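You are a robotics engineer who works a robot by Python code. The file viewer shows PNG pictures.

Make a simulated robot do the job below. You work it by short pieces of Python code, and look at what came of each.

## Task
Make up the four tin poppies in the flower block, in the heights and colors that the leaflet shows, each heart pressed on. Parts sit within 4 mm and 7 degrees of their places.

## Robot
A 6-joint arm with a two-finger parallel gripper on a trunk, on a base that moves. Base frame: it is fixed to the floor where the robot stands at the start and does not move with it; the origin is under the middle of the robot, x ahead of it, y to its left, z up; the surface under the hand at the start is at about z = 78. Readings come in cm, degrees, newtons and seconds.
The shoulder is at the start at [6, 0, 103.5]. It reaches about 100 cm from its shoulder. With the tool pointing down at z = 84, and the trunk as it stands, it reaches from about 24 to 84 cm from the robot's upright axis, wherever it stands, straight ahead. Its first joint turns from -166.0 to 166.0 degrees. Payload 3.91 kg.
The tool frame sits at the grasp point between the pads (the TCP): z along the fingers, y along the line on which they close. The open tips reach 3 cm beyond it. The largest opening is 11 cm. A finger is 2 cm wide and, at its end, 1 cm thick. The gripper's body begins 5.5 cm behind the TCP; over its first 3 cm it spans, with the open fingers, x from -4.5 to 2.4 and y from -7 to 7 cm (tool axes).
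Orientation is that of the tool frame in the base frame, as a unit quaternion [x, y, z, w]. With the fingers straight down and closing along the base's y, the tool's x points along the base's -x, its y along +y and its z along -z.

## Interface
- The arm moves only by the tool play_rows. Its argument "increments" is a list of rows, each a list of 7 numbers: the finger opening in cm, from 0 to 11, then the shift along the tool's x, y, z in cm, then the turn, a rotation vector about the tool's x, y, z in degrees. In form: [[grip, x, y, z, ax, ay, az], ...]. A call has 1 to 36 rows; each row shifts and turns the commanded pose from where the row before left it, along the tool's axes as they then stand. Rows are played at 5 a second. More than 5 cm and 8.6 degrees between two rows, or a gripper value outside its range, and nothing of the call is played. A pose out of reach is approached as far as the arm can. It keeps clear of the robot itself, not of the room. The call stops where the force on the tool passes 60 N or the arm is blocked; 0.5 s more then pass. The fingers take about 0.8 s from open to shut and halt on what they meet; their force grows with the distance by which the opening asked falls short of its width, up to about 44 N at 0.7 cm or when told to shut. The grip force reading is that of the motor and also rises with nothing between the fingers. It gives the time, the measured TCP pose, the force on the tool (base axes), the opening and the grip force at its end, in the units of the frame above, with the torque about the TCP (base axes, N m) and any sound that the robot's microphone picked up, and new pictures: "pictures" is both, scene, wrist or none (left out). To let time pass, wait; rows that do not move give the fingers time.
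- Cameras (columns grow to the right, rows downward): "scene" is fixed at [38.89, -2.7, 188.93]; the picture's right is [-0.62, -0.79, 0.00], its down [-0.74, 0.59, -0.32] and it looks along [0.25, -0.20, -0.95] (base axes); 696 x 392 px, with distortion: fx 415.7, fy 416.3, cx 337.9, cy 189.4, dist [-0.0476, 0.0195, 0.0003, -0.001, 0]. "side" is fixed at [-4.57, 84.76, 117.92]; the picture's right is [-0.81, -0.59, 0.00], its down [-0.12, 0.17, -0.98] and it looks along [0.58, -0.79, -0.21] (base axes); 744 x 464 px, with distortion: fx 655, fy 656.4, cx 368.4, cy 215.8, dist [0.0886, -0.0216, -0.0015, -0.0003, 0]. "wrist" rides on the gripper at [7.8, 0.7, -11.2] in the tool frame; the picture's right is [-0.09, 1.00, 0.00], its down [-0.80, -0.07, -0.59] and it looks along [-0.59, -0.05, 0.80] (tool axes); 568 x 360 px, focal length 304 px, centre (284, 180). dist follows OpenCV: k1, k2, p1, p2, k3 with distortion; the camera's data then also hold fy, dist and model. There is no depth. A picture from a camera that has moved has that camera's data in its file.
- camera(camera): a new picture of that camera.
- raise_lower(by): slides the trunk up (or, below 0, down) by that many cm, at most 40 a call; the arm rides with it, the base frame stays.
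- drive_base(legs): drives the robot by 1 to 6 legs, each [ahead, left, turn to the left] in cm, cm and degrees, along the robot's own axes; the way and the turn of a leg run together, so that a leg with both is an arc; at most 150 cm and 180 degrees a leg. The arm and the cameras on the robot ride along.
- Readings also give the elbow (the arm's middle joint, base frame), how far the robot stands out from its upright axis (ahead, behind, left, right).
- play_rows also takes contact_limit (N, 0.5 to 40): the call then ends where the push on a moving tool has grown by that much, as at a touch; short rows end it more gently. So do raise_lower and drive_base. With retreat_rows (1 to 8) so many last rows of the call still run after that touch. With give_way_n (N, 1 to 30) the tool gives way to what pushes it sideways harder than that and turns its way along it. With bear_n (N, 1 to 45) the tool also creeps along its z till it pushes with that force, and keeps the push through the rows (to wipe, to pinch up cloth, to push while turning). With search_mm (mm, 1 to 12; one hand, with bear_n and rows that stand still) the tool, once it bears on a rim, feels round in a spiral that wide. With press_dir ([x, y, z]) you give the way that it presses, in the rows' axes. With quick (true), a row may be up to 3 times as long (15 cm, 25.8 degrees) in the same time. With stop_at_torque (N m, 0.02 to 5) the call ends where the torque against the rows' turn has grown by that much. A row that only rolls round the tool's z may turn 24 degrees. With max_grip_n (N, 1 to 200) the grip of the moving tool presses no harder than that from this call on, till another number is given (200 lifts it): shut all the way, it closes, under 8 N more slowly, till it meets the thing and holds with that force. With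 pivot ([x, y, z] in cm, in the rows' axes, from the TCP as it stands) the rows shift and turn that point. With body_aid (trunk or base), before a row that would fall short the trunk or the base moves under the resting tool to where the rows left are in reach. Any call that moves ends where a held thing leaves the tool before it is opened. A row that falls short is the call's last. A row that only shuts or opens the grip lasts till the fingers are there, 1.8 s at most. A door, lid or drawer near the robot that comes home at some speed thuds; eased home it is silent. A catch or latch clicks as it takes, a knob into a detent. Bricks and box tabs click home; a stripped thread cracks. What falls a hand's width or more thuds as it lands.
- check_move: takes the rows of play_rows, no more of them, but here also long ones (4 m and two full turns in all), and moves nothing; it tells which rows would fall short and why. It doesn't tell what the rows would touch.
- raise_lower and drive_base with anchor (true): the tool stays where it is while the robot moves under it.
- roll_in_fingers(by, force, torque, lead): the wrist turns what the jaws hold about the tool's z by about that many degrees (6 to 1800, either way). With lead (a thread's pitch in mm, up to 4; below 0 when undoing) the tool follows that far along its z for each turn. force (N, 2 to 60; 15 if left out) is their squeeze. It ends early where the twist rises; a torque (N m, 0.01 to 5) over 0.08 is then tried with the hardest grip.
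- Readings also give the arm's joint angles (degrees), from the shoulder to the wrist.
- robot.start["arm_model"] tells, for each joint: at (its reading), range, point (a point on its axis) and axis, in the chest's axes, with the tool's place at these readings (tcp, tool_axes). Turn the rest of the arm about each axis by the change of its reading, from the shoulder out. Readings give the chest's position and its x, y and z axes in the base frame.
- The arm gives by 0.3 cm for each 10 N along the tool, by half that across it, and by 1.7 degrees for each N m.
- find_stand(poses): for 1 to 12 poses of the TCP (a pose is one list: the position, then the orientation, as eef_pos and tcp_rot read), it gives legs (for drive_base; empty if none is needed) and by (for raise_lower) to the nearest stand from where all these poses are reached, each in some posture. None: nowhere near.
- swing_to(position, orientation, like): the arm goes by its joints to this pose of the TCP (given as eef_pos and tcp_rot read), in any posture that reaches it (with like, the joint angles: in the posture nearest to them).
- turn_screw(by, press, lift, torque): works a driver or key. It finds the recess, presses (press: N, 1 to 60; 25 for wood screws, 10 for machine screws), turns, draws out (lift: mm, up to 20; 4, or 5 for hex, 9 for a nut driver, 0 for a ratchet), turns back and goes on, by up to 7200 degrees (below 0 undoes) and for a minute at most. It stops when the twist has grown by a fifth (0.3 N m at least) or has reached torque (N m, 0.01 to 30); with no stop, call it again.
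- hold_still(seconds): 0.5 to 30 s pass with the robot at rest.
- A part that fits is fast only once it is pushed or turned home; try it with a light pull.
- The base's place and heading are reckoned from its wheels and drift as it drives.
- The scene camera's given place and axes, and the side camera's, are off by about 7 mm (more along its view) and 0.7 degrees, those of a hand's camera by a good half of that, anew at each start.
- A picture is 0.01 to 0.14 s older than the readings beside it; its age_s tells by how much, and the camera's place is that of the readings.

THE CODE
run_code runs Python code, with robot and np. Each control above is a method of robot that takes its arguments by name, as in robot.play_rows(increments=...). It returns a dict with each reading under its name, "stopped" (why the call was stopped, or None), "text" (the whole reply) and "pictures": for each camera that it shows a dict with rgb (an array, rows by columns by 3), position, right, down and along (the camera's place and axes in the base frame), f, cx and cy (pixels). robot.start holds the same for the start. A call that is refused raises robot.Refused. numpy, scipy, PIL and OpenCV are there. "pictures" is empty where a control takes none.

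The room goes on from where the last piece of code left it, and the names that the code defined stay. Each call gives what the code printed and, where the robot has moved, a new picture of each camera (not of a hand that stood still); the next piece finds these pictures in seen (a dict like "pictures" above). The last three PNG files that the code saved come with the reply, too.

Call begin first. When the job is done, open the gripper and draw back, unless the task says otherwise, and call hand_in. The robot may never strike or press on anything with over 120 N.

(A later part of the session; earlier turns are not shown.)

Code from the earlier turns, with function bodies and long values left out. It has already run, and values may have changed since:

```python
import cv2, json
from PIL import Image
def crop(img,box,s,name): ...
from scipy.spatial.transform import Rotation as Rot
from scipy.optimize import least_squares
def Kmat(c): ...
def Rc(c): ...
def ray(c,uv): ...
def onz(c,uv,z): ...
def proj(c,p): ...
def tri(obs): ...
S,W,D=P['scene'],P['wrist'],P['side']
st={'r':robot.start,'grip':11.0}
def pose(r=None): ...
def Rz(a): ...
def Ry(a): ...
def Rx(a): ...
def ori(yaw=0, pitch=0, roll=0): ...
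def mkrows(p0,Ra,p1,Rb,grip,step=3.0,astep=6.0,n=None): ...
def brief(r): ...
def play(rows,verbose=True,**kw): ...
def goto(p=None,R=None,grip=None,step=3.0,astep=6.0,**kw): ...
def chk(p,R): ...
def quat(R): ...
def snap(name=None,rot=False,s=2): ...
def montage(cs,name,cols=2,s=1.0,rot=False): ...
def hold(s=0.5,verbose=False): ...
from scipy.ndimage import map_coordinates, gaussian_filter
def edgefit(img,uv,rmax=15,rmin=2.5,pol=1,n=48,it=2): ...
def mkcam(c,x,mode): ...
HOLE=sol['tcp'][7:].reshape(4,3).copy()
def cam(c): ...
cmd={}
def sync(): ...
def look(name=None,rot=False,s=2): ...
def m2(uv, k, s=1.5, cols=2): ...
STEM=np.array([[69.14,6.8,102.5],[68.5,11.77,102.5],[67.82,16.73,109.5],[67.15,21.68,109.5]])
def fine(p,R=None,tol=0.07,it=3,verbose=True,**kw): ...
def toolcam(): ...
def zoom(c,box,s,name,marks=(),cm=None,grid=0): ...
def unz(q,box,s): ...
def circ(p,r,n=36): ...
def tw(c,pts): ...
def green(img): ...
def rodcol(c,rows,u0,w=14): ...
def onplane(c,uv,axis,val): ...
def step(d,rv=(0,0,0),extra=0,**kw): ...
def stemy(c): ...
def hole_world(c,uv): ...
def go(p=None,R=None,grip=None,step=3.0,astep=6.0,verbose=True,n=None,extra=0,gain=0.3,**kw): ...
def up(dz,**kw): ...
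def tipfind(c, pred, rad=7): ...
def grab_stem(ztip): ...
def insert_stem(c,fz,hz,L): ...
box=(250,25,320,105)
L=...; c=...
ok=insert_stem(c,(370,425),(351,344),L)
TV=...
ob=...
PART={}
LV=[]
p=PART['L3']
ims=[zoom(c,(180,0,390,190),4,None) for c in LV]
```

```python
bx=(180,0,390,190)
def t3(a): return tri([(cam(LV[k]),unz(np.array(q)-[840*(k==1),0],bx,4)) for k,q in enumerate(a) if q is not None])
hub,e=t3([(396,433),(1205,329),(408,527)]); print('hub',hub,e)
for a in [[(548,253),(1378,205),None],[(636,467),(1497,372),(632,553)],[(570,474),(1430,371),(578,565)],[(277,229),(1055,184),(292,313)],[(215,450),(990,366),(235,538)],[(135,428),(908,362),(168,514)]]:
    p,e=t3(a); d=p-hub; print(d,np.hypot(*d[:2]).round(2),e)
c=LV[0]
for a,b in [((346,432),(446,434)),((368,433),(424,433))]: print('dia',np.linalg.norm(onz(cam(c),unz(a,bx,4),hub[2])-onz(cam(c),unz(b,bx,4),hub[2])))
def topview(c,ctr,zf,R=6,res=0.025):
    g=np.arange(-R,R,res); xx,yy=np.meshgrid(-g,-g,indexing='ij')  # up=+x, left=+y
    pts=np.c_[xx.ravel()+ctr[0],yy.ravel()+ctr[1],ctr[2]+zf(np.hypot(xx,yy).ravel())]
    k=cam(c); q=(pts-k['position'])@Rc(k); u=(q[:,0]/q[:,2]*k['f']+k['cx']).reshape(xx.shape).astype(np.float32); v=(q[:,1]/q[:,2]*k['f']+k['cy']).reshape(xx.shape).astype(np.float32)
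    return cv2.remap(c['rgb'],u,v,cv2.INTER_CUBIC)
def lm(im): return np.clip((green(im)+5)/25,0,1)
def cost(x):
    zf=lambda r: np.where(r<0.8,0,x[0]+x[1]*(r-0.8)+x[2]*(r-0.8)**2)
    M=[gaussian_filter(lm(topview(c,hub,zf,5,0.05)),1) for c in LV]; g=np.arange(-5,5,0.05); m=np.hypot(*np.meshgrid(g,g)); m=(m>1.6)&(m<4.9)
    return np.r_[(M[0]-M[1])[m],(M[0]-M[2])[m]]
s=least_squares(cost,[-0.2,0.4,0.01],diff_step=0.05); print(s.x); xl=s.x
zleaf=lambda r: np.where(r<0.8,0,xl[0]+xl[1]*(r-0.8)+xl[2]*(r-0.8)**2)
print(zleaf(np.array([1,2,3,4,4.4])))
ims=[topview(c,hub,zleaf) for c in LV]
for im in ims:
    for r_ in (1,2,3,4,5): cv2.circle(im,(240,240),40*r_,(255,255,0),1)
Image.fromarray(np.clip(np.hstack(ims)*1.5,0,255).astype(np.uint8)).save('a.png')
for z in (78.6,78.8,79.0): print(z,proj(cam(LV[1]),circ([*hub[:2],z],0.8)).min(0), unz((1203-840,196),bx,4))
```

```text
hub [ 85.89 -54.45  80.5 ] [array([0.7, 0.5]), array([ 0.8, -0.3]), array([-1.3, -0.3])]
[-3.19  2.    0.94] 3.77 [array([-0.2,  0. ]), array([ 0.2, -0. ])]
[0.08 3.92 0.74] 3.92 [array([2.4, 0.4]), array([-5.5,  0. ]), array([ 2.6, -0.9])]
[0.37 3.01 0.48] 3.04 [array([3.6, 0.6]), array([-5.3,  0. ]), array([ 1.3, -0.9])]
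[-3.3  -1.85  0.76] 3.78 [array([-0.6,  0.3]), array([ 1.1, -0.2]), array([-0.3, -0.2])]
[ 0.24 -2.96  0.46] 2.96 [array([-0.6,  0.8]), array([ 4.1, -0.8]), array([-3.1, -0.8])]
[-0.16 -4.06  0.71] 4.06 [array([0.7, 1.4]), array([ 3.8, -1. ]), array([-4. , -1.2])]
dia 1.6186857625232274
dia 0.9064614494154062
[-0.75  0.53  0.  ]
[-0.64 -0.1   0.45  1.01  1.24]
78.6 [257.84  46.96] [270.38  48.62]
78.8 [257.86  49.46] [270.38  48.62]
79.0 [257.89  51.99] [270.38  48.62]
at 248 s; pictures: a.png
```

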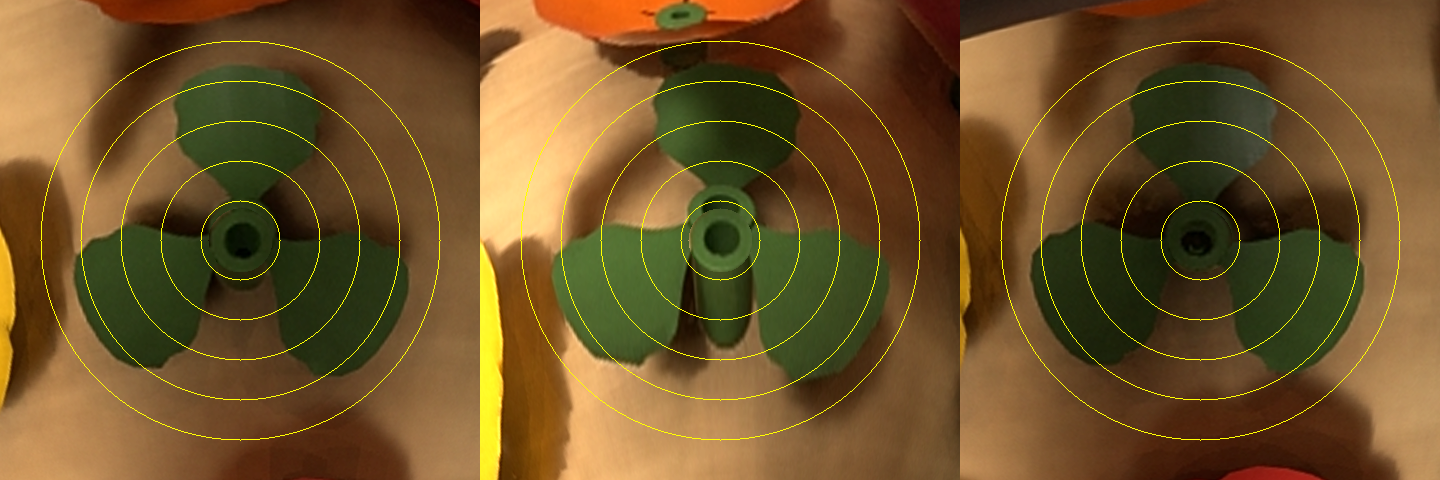

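```python
AM=robot.start['arm_model']; q0=np.array(AM['at']); JP=np.array(AM['point']); JA=np.array(AM['axis']); TA=np.array(AM['tool_axes']).T; act=[0,1,3,4,5,6]
def fk(q,chest=None):
    chest=np.array(st['r']['chest position']) if chest is None else chest
    R=np.eye(3);t=np.zeros(3);fr=[]
    for i in range(7):
        if i!=2:
            Ri=Rot.from_rotvec(JA[i]/np.linalg.norm(JA[i])*(q[i]-q0[i]),degrees=True).as_matrix(); t=t+R@(JP[i]-Ri@JP[i]); R=R@Ri
        fr.append((R,t+chest))
    return R@np.array(AM['tcp'])+t+chest,R@TA,fr
def ik(p,R,qs=None):
    qs=np.array(st['r']['joint angles'] if qs is None else qs,float)
    def f(x):
        q=qs.copy();q[act]=x;a,b,_=fk(q); return np.r_[a-p,Rot.from_matrix(b@R.T).as_rotvec(degrees=True)*0.3,(x-qs[act])*1e-3]
    s=least_squares(f,qs[act]); q=qs.copy(); q[act]=s.x; return q,np.linalg.norm(s.fun[:6])
def armclear(p,R,q=None,tops=(103.7,110.7,103.7,110.7),rad=0.5):
    q,e=ik(np.array(p,float),R,q); _,_,fr=fk(q); T=lambda i,x: fr[i][0]@x+fr[i][1]
    f0=JP[4]-JA[4]*10; f1=JP[4]+JA[4]*((JP[5]-JP[4])@JA[4])
    segs={'fore':(T(4,f0),T(4,f1),5.0),'wr':(T(4,f1),T(5,JP[5]),5.0),'w2':(T(5,JP[5]),T(5,JP[6]),4.5)}
    out={}
    S_=np.array([[h[0],h[1],z] for h,t in zip(HOLE,tops) for z in np.arange(84,t+.1,0.5)])
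    for k,(a,b,r) in segs.items():
        t=np.clip((S_-a)@(b-a)/((b-a)@(b-a)),0,1); out[k]=round(float(np.linalg.norm(S_-a-t[:,None]*(b-a),axis=1).min()-r-rad),1)
    Q=(S_-p)@R
    for k,(lo,hi) in {'body':([-4.5,-7,-8.5],[2.4,7,-5.5]),'back':([-5,-6,-14],[4,6,-8.5]),'cam':([3,-2,-16],[11,3.5,-9.5])}.items():
        out[k]=round(float(np.linalg.norm(np.maximum(0,np.maximum(lo-Q,Q-hi)),axis=1).min()-rad),1)
    return q.round(0),round(e,2),out
print(fk(st['r']['joint angles'])[0],pose()[0])
for p,R in [([87,-5,91],ori(7,10,0)),([87,-2,93],ori(7,0,0)),([87,3,92],ori(7,10,0))]: print(armclear(p,R))
for i in range(4):
    R=ori(14,36,0)
    for z in (112,100,91): print(i,z,armclear(np.array([*HOLE[i][:2],z])-R[:,2]*1.9-Rz(14)[:,0]*0.9,R))
```

```text
[ 86.71 -54.45  87.85] [ 86.82 -54.33  87.66]
(array([-35.,  55.,   0.,  64.,  -6.,  52.,  31.]), np.float64(0.0), {'fore': 3.7, 'wr': 11.6, 'w2': 13.4, 'body': 16.9, 'back': 14.3, 'cam': 7.8})
(array([-36.,  59.,   0.,  51.,   0.,  71.,  29.]), np.float64(0.0), {'fore': 5.5, 'wr': 17.0, 'w2': 17.9, 'body': 18.7, 'back': 17.2, 'cam': 11.2})
(array([-41.,  59.,   0.,  53.,  -6.,  59.,  36.]), np.float64(0.0), {'fore': 6.5, 'wr': 14.7, 'w2': 16.4, 'body': 18.9, 'back': 16.5, 'cam': 9.7})
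0 112 (array([-61.,  11.,   0., 105., -38.,  44.,  69.]), np.float64(0.0), {'fore': 21.8, 'wr': 20.3, 'w2': 14.4, 'body': 8.9, 'back': 12.0, 'cam': 14.7})
0 100 (array([-57.,  22.,   0., 118., -65.,  26.,  99.]), np.float64(0.0), {'fore': 15.7, 'wr': 12.9, 'w2': 8.4, 'body': 2.1, 'back': 3.8, 'cam': 10.3})
0 91 (array([-47.,  32.,   0., 105., 121., -22., -95.]), np.float64(0.0), {'fore': 7.0, 'wr': 7.0, 'w2': 5.0, 'body': 1.1, 'back': 2.5, 'cam': 9.5})
1 112 (array([-49.,   4.,   0., 111., -33.,  39.,  56.]), np.float64(0.0), {'fore': 19.5, 'wr': 18.6, 'w2': 12.1, 'body': 8.6, 'back': 11.6, 'cam': 12.9})
1 100 (array([-42.,  17.,   0., 126., -75.,  17.,  98.]), np.float64(0.0), {'fore': 14.2, 'wr': 10.5, 'w2': 5.1, 'body': 1.1, 'back': 2.6, 'cam': 9.5})
1 91 (array([-34.,  28.,   0., 112., 115., -13., -99.]), np.float64(0.0), {'fore': 3.7, 'wr': 3.7, 'w2': 5.0, 'body': 1.1, 'back': 2.5, 'cam': 9.5})
2 112 (array([-34.,   0.,   0., 113., -21.,  35.,  34.]), np.float64(0.0), {'fore': 19.2, 'wr': 19.2, 'w2': 14.4, 'body': 8.9, 'back': 12.0, 'cam': 14.1})
2 100 (array([-22.,  14.,   0., 130., -87.,   5.,  94.]), np.float64(0.01), {'fore': 16.0, 'wr': 12.9, 'w2': 8.4, 'body': 2.1, 'back': 3.9, 'cam': 10.3})
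2 91 (array([ -13.,   27.,    0.,  118.,  128.,    0., -128.]), np.float64(0.03), {'fore': 5.9, 'wr': 5.9, 'w2': 5.0, 'body': 1.1, 'back': 2.5, 'cam': 9.5})
3 112 (array([-16.,   0.,   0., 109.,  -2.,  35.,   4.]), np.float64(0.0), {'fore': 19.5, 'wr': 18.6, 'w2': 12.1, 'body': 8.6, 'back': 11.6, 'cam': 12.9})
3 100 (array([-16.,  13.,   0., 122.,  -8.,   9.,  10.]), np.float64(0.0), {'fore': 12.2, 'wr': 10.5, 'w2': 5.1, 'body': 1.1, 'back': 2.6, 'cam': 9.5})
3 91 (array([-16.,  28.,   0., 124.,   9.,  -8.,  -7.]), np.float64(0.0), {'fore': 9.4, 'wr': 8.5, 'w2': 4.9, 'body': 1.1, 'back': 2.5, 'cam': 9.5})
at 248 s; pictures: none, as the robot has not moved
```

```python
go([84,-52,102],ori(7,0,0),verbose=False); go([82,-48,118],verbose=False); go([84,0,118],ori(7,10,0),verbose=False)
for p,R in [([88.5,1,93],ori(7,12,0))]:
    print(armclear(p,R),chk(p,R))
go([86,1,102],ori(7,12,0),verbose=False); go([88.5,1,93],ori(7,12,0),contact_limit=4)
c=look(); im=np.rot90(c['rgb'],2).copy(); crop(im,(150,130,450,330),5.5,'a.png')
```

```text
(array([-38.,  58.,   0.,  54.,  -7.,  58.,  35.]), np.float64(0.0), {'fore': 6.1, 'wr': 14.7, 'w2': 16.9, 'body': 19.2, 'back': 16.9, 'cam': 10.3}) every row is in reach
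t262 p [88.42  0.99 93.08] err [-0.08 -0.01  0.08] [-0.23 -0.09 -0.34] F [0.5 0.4 0.5] op 10.97 0.0
at 263 s; pictures: scene, wrist, side, a.png
```

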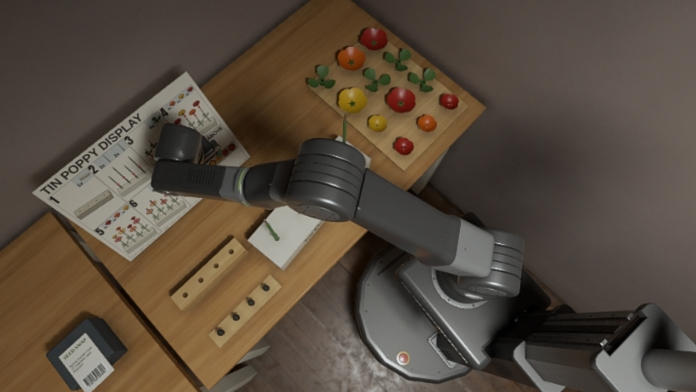

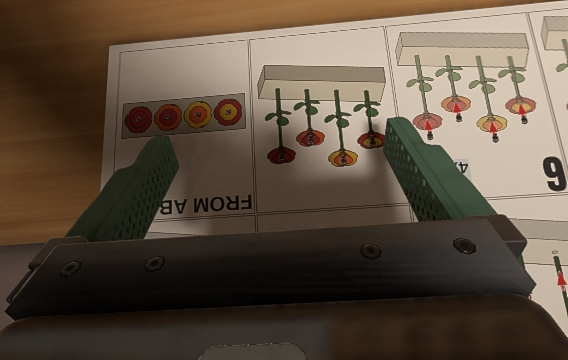

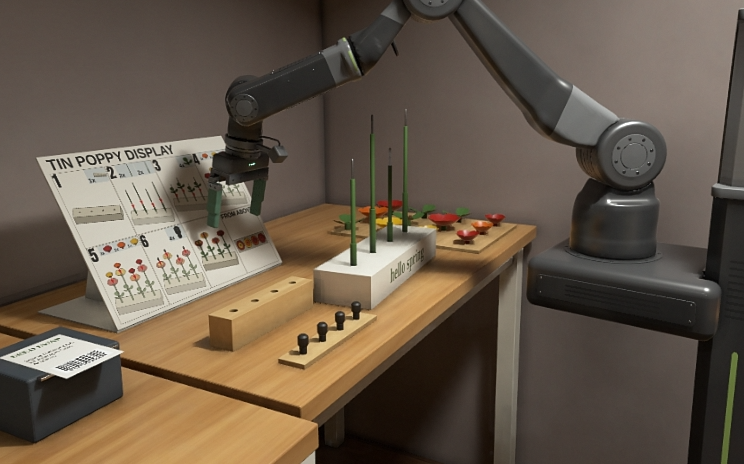

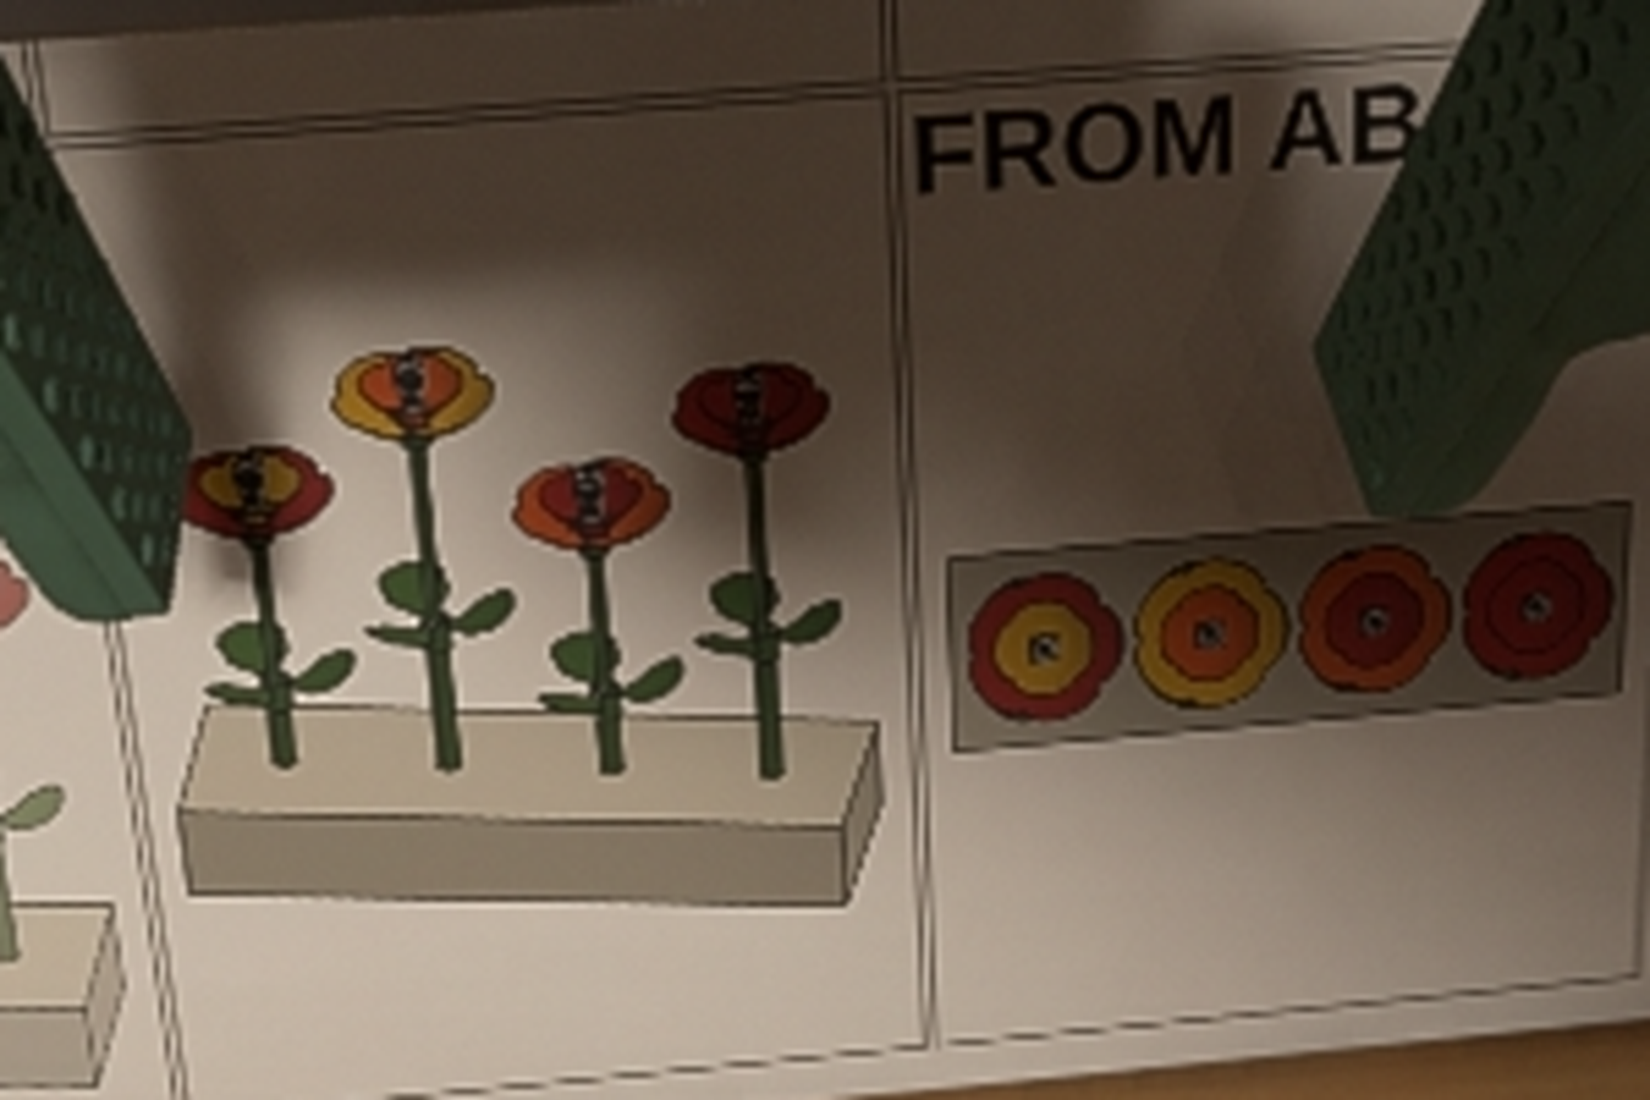

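```python
cLeaflet=c
go([85,1,104],verbose=False); go([84,0,118],verbose=False); go([82,-48,118],ori(7,0,0),verbose=False)
def leafyaw(c,ctr):
    k=cam(c); a=np.arange(0,360,1.0); sc=0
    g=gaussian_filter(np.clip((green(c['rgb'])+5)/25,0,1),0.7)
    for r in (2.6,3.0,3.4,3.8):
        pts=np.c_[ctr[0]+r*np.cos(np.radians(a)),ctr[1]+r*np.sin(np.radians(a)),ctr[2]+zleaf(np.array(r))+0*a]; u=proj(k,pts)
        sc=sc+map_coordinates(g,[u[:,1],u[:,0]],order=1)
    z=(sc*np.exp(3j*np.radians(a))).sum(); return np.degrees(np.angle(z))/3
PART['L3']=hub; PART['L2']=onz(cam(TV[2]),m2((615,708),2),80.55)
for n,ks in {'L3':[0,1,3],'L1':[0,1,3],'L4':[0,1],'L2':[2]}.items():
    PART[n][2]=80.55; print(n,PART[n],[round(leafyaw(TV[k],PART[n]),1) for k in ks])
print([leafyaw(c,hub) for c in LV])
print(onz(S,(486,108),78),onz(S,(352,3),78))
```

```text
L3 [ 85.89 -54.45  80.55] [np.float64(-2.0), np.float64(-1.9), np.float64(-2.0)]
L1 [ 87.16 -64.58  80.55] [np.float64(36.5), np.float64(38.2), np.float64(35.9)]
L4 [ 77.22 -65.8   80.55] [np.float64(37.6), np.float64(33.9)]
L2 [ 95.81 -42.12  80.55] [np.float64(-44.7)]
[np.float64(-1.94831915561221), np.float64(-1.498352459125722), np.float64(-0.797724188480292)]
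[ 60.79 -77.24  78.  ] [116.9  -70.13  78.  ]
at 270 s; pictures: scene, wrist, side
```

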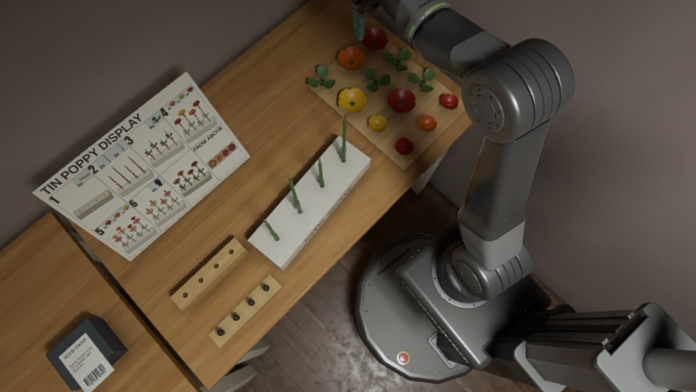

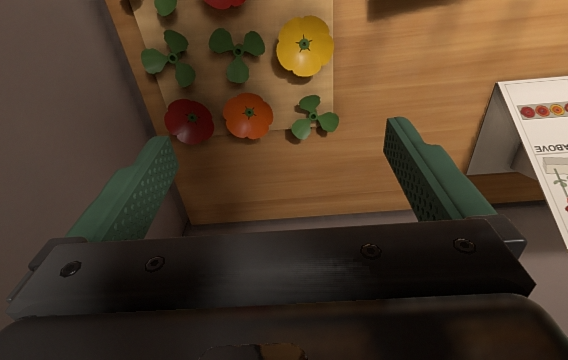

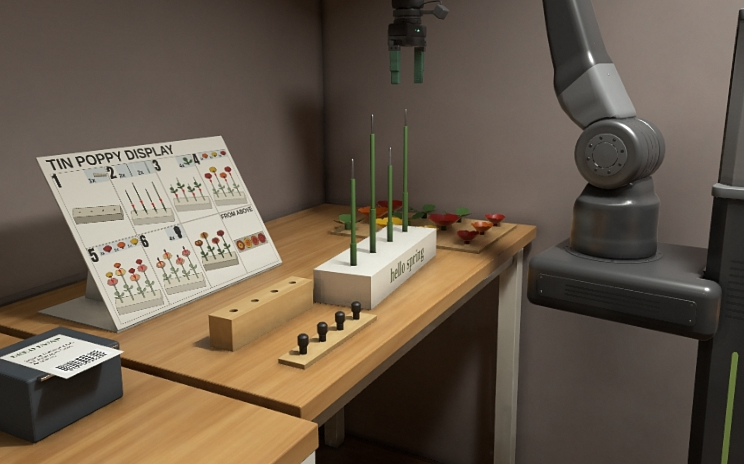

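```python
crop(np.clip(S['rgb']*1.8,0,255).astype(np.uint8),(400,150,696,392),4,'a.png')
def leafpose(hubp,yaw,pitch=36):
    R=ori(yaw,pitch,0); return np.array(hubp)+[0,0,1.1]-Rz(yaw)[:,0]*1.0-R[:,2]*1.8,R
for n,y in [('L3',-1.7),('L1',37),('L1',-83),('L4',36),('L4',-84),('L2',-45),('L2',75)]:
    p,R=leafpose(PART[n],y); print(n,y,p,armclear(p,R),armclear(p+[0,0,8],R)[0])
```

```text
L3 -1.7 [ 83.83 -54.39  83.11] (array([ 18.,  54.,   0., 101., -42., -14.,  28.]), np.float64(0.0), {'fore': 11.8, 'wr': 12.3, 'w2': 18.5, 'body': 17.2, 'back': 17.1, 'cam': 19.5}) [ 17.  43.   0.  89.  36.  15. -47.]
L1 37 [ 85.52 -65.82  83.11] (array([ 34.,  62.,   0.,  62.,  45.,  52., -99.]), np.float64(0.0), {'fore': 24.6, 'wr': 35.8, 'w2': 35.9, 'body': 30.8, 'back': 32.2, 'cam': 37.3}) [ 34.  55.   0.  63.  41.  57. -93.]
L1 -83 [ 86.91 -62.53  83.11] (array([ 12.,  63.,   0.,  80., -58.,  41., 118.]), np.float64(0.0), {'fore': 8.0, 'wr': 13.6, 'w2': 19.7, 'body': 26.7, 'back': 22.5, 'cam': 17.8}) [ 11.  55.   0.  79. -51.  46. 108.]
L4 36 [ 75.56 -67.    83.11] (array([  42.,   57.,    0.,   76.,   48.,   50., -111.]), np.float64(0.0), {'fore': 29.0, 'wr': 37.0, 'w2': 36.2, 'body': 30.1, 'back': 31.7, 'cam': 38.1}) [  41.   48.    0.   76.   44.   56. -103.]
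L4 -84 [ 77.01 -63.75  83.11] (array([ 18.,  56.,   0.,  99., -76.,  34., 135.]), np.float64(0.0), {'fore': 11.8, 'wr': 12.5, 'w2': 16.8, 'body': 26.2, 'back': 21.7, 'cam': 14.9}) [ 16.  47.   0.  98. -62.  38. 120.]
L2 -45 [ 94.36 -40.67  83.11] (array([ -5.,  61.,   0.,  84., -71.,  29., 113.]), np.float64(0.0), {'fore': -4.6, 'wr': 4.1, 'w2': 9.9, 'body': 16.4, 'back': 12.1, 'cam': 8.6}) [ -7.  53.   0.  83. -57.  33.  98.]
L2 75 [ 95.28 -44.11  83.11] (array([  14.,   68.,    0.,   48.,   39.,   68., -105.]), np.float64(0.0), {'fore': 10.4, 'wr': 26.3, 'w2': 25.7, 'body': 20.4, 'back': 21.8, 'cam': 27.2}) [  13.   62.    0.   49.   38.   73. -101.]
at 270 s; pictures: a.png
```

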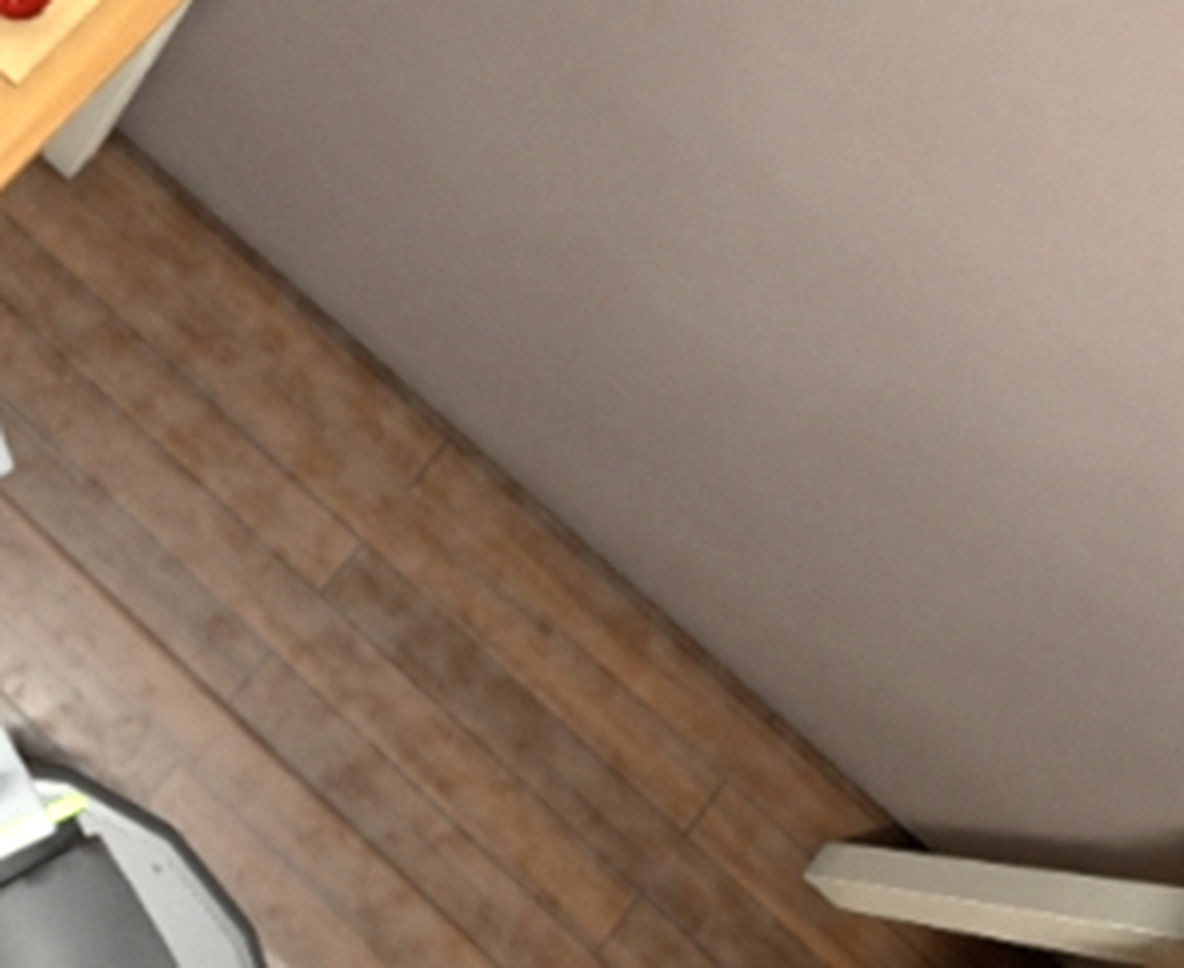

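```python
for q in [(120,130),(450,430),(900,830)]: print(onz(S,unz(q,(400,150),4),0))
ch_save=list(st['r']['chest position'])
def withchest(z,fn):
    o=list(st['r']['chest position']); st['r']['chest position']=[o[0],o[1],z]
    try: return fn()
    finally: st['r']['chest position']=o
for n,y in [('L3',-1.7),('L1',37),('L1',-83),('L4',36),('L4',-84),('L2',75)]:
    p,R=leafpose(PART[n],y); a=withchest(85.5,lambda:armclear(p,R,[20,50,0,90,0,30,-10])); print(n,y,a, withchest(85.5,lambda:fk(a[0]))[2][5][0]@JP[5]+withchest(85.5,lambda:fk(a[0]))[2][5][1])
for i in range(4):
    for z,ch in ((113,103.5),(93,83.5),(113,85.5),(91,85.5)):
        p,R=leafpose([*HOLE[i][:2],z],14); print(i,z,ch,withchest(ch,lambda:armclear(p,R,[-30,10,0,100,-20,40,30])))
```

```text
[ 64.21 -79.08   0.  ]
[ 13.56 -84.55   0.  ]
[-47.75 -92.14   0.  ]
L3 -1.7 (array([ 16.,  33.,   0.,  88.,  20.,  25., -30.]), np.float64(0.0), {'fore': 10.8, 'wr': 12.8, 'w2': 18.5, 'body': 17.2, 'back': 17.1, 'cam': 19.5}) [ 71.91 -54.05  99.61]
L1 37 (array([ 34.,  47.,   0.,  60.,  38.,  65., -85.]), np.float64(0.0), {'fore': 22.0, 'wr': 34.3, 'w2': 35.9, 'body': 30.8, 'back': 32.2, 'cam': 37.3}) [ 75.76 -73.1   99.42]
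L1 -83 (array([ 10.,  46.,   0.,  75., -43.,  55.,  97.]), np.float64(0.0), {'fore': 6.9, 'wr': 14.3, 'w2': 19.7, 'body': 26.7, 'back': 22.5, 'cam': 17.8}) [ 85.34 -50.16 100.02]
L4 36 (array([ 41.,  39.,   0.,  73.,  39.,  64., -94.]), np.float64(0.0), {'fore': 26.0, 'wr': 35.3, 'w2': 36.2, 'body': 30.1, 'back': 31.7, 'cam': 38.1}) [ 65.81 -74.08 100.21]
L4 -84 (array([ 14.,  37.,   0.,  93., -48.,  47., 103.]), np.float64(0.0), {'fore': 9.6, 'wr': 11.0, 'w2': 16.8, 'body': 26.2, 'back': 21.7, 'cam': 14.9}) [ 75.86 -51.56  99.65]
L2 75 (array([ 13.,  55.,   0.,  45.,  36.,  81., -94.]), np.float64(0.0), {'fore': 8.9, 'wr': 25.1, 'w2': 25.7, 'body': 20.4, 'back': 21.8, 'cam': 27.2}) [ 92.42 -55.43  99.4 ]
0 113 103.5 (array([-61.,   9.,   0., 103., -35.,  47.,  66.]), np.float64(0.0), {'fore': 23.2, 'wr': 21.9, 'w2': 15.9, 'body': 10.5, 'back': 13.6, 'cam': 16.0})
0 93 83.5 (array([-61.,   9.,   0., 103., -35.,  47.,  66.]), np.float64(0.0), {'fore': 14.3, 'wr': 11.0, 'w2': 5.4, 'body': 1.2, 'back': 3.0, 'cam': 9.6})
0 113 85.5 (array([-62.,   5.,   0.,  76., -27.,  74.,  49.]), np.float64(0.0), {'fore': 23.7, 'wr': 21.9, 'w2': 15.9, 'body': 10.5, 'back': 13.6, 'cam': 16.0})
0 91 85.5 (array([-60.,  12.,   0., 108., -40.,  41.,  73.]), np.float64(0.0), {'fore': 14.0, 'wr': 10.1, 'w2': 5.0, 'body': 1.2, 'back': 2.5, 'cam': 9.6})
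1 113 103.5 (array([-49.,   3.,   0., 108., -30.,  42.,  53.]), np.float64(0.0), {'fore': 20.9, 'wr': 20.3, 'w2': 13.8, 'body': 10.3, 'back': 13.3, 'cam': 14.4})
1 93 83.5 (array([-49.,   3.,   0., 108., -30.,  42.,  53.]), np.float64(0.0), {'fore': 13.2, 'wr': 8.7, 'w2': 5.0, 'body': 1.2, 'back': 2.5, 'cam': 9.6})
1 113 85.5 (array([-50.,  -1.,   0.,  81., -21.,  71.,  38.]), np.float64(0.0), {'fore': 20.9, 'wr': 20.3, 'w2': 13.8, 'body': 10.3, 'back': 13.3, 'cam': 14.4})
1 91 85.5 (array([-49.,   6.,   0., 114., -35.,  35.,  59.]), np.float64(0.0), {'fore': 13.4, 'wr': 8.6, 'w2': 5.0, 'body': 1.2, 'back': 2.5, 'cam': 9.6})
2 113 103.5 (array([-34.,  -1.,   0., 110., -19.,  39.,  32.]), np.float64(0.0), {'fore': 20.6, 'wr': 20.6, 'w2': 15.9, 'body': 10.5, 'back': 13.6, 'cam': 15.4})
2 93 83.5 (array([-34.,  -1.,   0., 110., -19.,  39.,  32.]), np.float64(0.0), {'fore': 11.7, 'wr': 11.0, 'w2': 5.4, 'body': 1.2, 'back': 3.0, 'cam': 9.6})
2 113 85.5 (array([-35.,  -5.,   0.,  83., -13.,  69.,  22.]), np.float64(0.0), {'fore': 20.5, 'wr': 20.5, 'w2': 15.9, 'body': 10.5, 'back': 13.6, 'cam': 15.4})
2 91 85.5 (array([-34.,   2.,   0., 115., -23.,  31.,  36.]), np.float64(0.0), {'fore': 12.2, 'wr': 10.1, 'w2': 5.0, 'body': 1.2, 'back': 2.5, 'cam': 9.6})
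3 113 103.5 (array([-16.,  -1.,   0., 107.,  -2.,  38.,   3.]), np.float64(0.0), {'fore': 21.1, 'wr': 20.3, 'w2': 13.8, 'body': 10.3, 'back': 13.3, 'cam': 14.4})
3 93 83.5 (array([-16.,  -1.,   0., 107.,  -2.,  38.,   3.]), np.float64(0.0), {'fore': 10.4, 'wr': 8.7, 'w2': 5.0, 'body': 1.2, 'back': 2.5, 'cam': 9.6})
3 113 85.5 (array([-16.,  -5.,   0.,  80.,  -1.,  68.,   2.]), np.float64(0.0), {'fore': 21.1, 'wr': 20.3, 'w2': 13.8, 'body': 10.3, 'back': 13.3, 'cam': 14.4})
3 91 85.5 (array([-16.,   2.,   0., 111.,  -2.,  31.,   4.]), np.float64(0.0), {'fore': 10.3, 'wr': 8.6, 'w2': 5.0, 'body': 1.2, 'back': 2.5, 'cam': 9.6})
at 270 s; pictures: none, as the robot has not moved
```

```python
def trunk(by,**kw):
    p0=pose()[0]; r=robot.raise_lower(by=float(by),**kw); st['r']=r; pm=pose()[0]
    if r['stopped']: cmd['p']=np.array([*cmd['p'][:2],pm[2]])
    else: cmd['p']=cmd['p']+[0,0,by]
    print('trunk',by,'p',pm,'err',pm-cmd['p'],'F',r['force'],'chest',r['chest position'],r['stopped'] or ''); return r
trunk(-18)
def ringfit(c,pred,r_out=0.81,r_in=0.46,rng=0.5,zfix=True,cm=None,pol=(0,1)):
    # find a bore of radius r_in (dark inside) at height pred[2]; returns world point
    k=cm or cam(c); g=gaussian_filter(np.log(c['rgb'].astype(float)+8).mean(2),0.6); best=None
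    def score(p):
        s=0
        for r,w in ((r_in,1),):
            a=proj(k,circ(p,r+0.06)); b=proj(k,circ(p,r-0.06))
            d=map_coordinates(g,[a[:,1],a[:,0]],order=1)-map_coordinates(g,[b[:,1],b[:,0]],order=1); s+=w*np.tanh(d/0.25).mean()
        return s
    p=np.array(pred,float)
    for stp,n in ((rng/6,6),(0.02,4)):
        G=[p+[i*stp,j*stp,0] for i in range(-n,n+1) for j in range(-n,n+1)]; sc=[score(q) for q in G]; p=G[int(np.argmax(sc))]
    return p,max(sc)
p,R=leafpose(PART['L3'],-1.5)
go(p+[0,0,10],R,grip=9.4); go(p+[0,0,4],R)
c=look(); h,s_=ringfit(c,PART['L3']); print(h,s_,leafyaw(c,h)); zoom(c,(170,20,400,220),5,'a.png',[circ(h,0.46),circ(h,0.81)])
```

```text
trunk -18 p [ 81.99 -48.06  99.9 ] err [-0.02 -0.08 -0.03] F [0.0, 0.4, -0.7] chest [23.19, -35.36, 85.56] 
t275 p [ 83.88 -54.23  93.05] err [ 0.05  0.17 -0.06] [0.35 0.25 0.05] F [ 0.5  0.  -0.3] op 9.43 0.1  
t276 p [ 83.85 -54.29  87.23] err [0.02 0.11 0.12] [-0.01 -0.11  0.05] F [0.1 0.  0.2] op 9.43 0.2  
[ 86.03 -54.52  80.55] 0.9445796654218503 -4.333998104952665
at 276 s; pictures: scene, wrist, side, a.png
```

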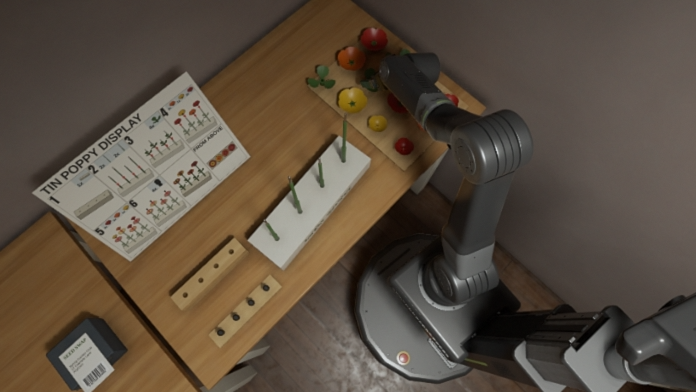

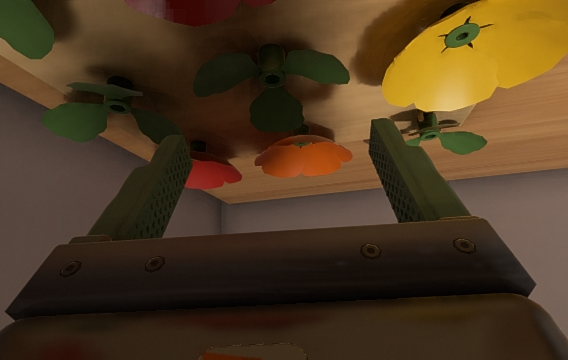

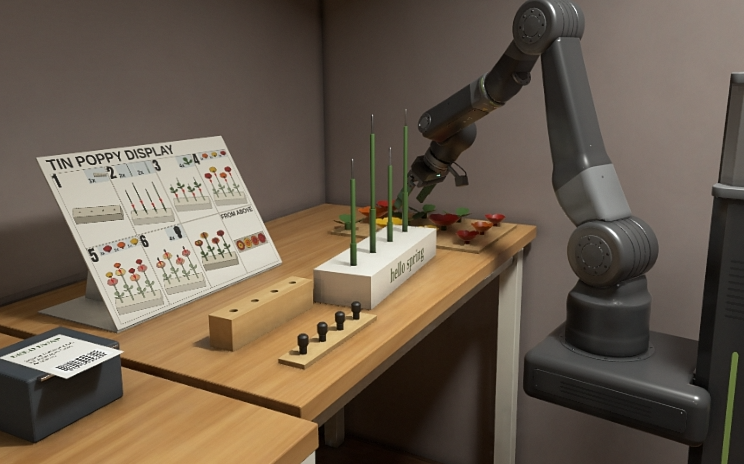

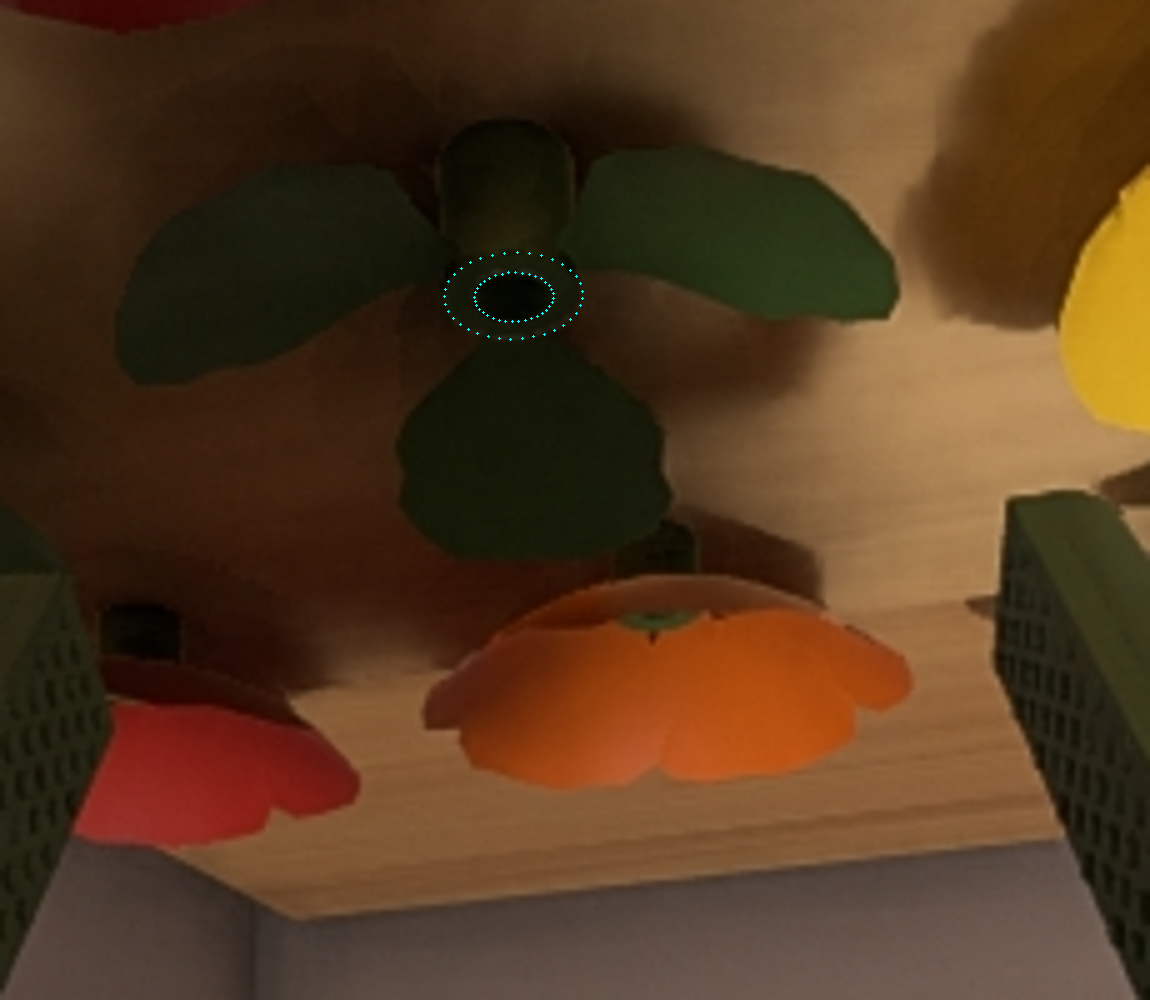

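```python
p2,_=leafpose(h,-1.5); d=p2-c['tp']; print(d)
r=step(d,step=0.7,contact_limit=3); print(r['stopped'],r['force'])
c=look(); h,s_=ringfit(c,h); print(h,s_,(h-c['tp'])@c['tR']); zoom(c,(150,70,420,230),5,'a.png',[circ(h,0.46),circ(h,0.81)])
d=robot.camera(camera='side')['pictures']['side']; crop(d['rgb'],(380,150,500,250),8,'b.png')
```

```text
[ 0.01 -0.14 -3.94]
t278 p [ 83.8  -54.41  83.64] err [-0.05  0.1   0.44] [ 0.1  -0.11  0.09] F [-0.1 -0.9  1.2] op 9.42 0.0 stopped in row 6: the force on the tool changed by as much as was aske 
stopped in row 6: the force on the tool changed by as much as was asked; the commanded pose now lies on the row's line, as far along as the tool got [-0.1, -0.9, 1.2]
[ 86.01 -54.48  80.55] 0.9456349640878587 [ 0.04 -0.02  3.81]
at 279 s; pictures: scene, wrist, side, a.png, b.png
```

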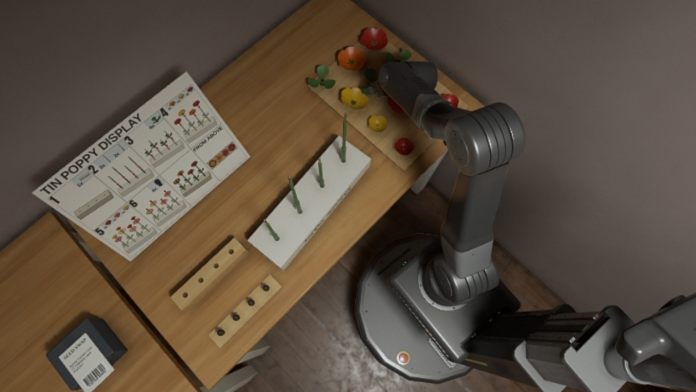

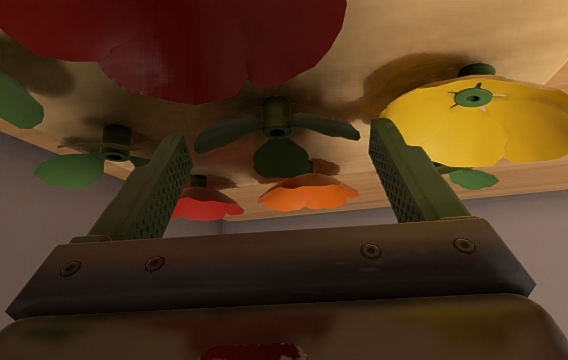

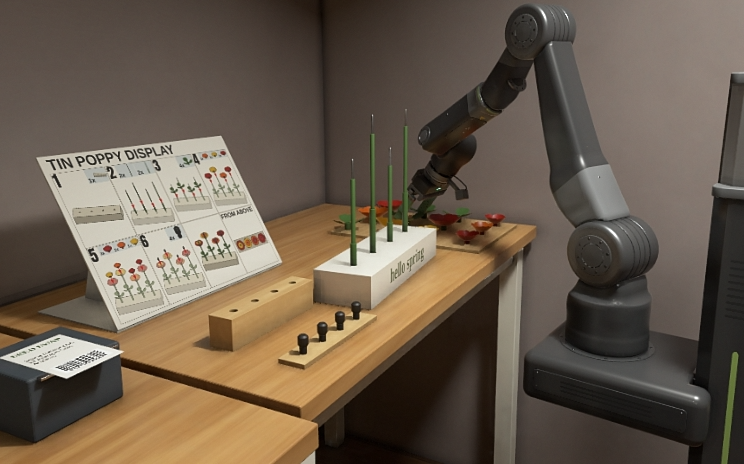

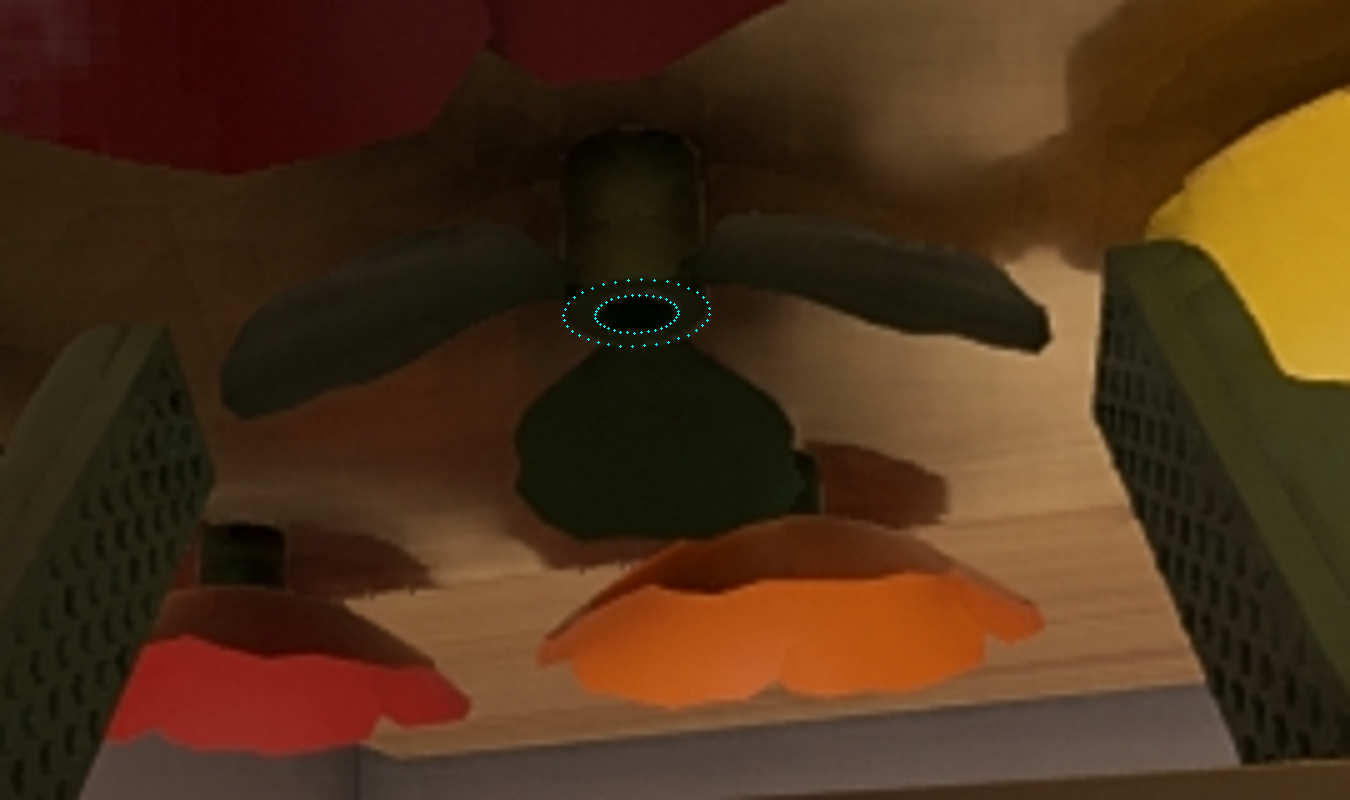

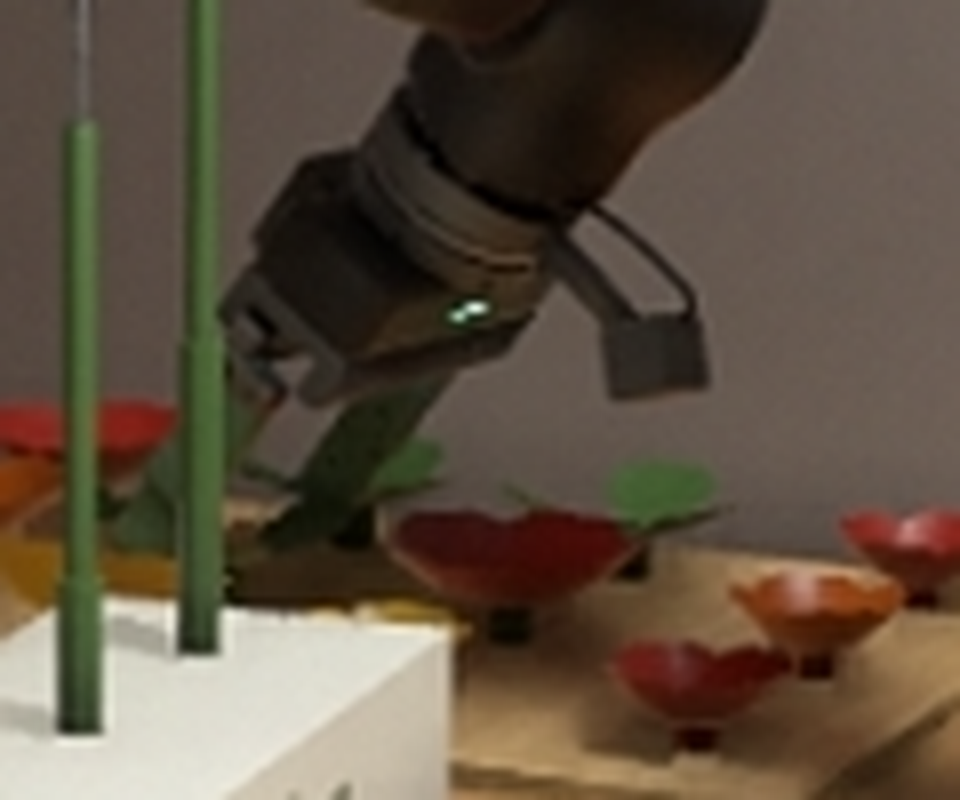

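```python
up(0.8,step=0.3); go(grip=8.9,extra=2)
c=look(); h,s_=ringfit(c,h); print(h,s_,(h-c['tp'])@c['tR']); zoom(c,(150,30,568,230),4,'a.png',[circ(h,0.46),circ(PART['Y']*[1,1,0]+[0,0,80.35],0.7)])
d=robot.camera(camera='scene')['pictures']['scene']; Image.fromarray(np.hstack([zoom(x,(300,55,400,140),7,None) for x in (S,d)])).save('b.png')
```

```text
t280 p [ 83.8  -54.49  84.47] err [ 0.   -0.08  0.03] [-0.01 -0.11  0.05] F [-0.4  0.1 -0.4] op 9.43 0.0  
t281 p [ 83.79 -54.51  84.44] err [-0.01 -0.1   0.  ] [ 0.02 -0.11 -0.06] F [-0.2 -0.2 -0.1] op 8.91 0.2  
[ 85.99 -54.64  80.55] 0.9724659069045871 [ 0.51 -0.07  4.44]
at 281 s; pictures: scene, wrist, side, a.png, b.png
```

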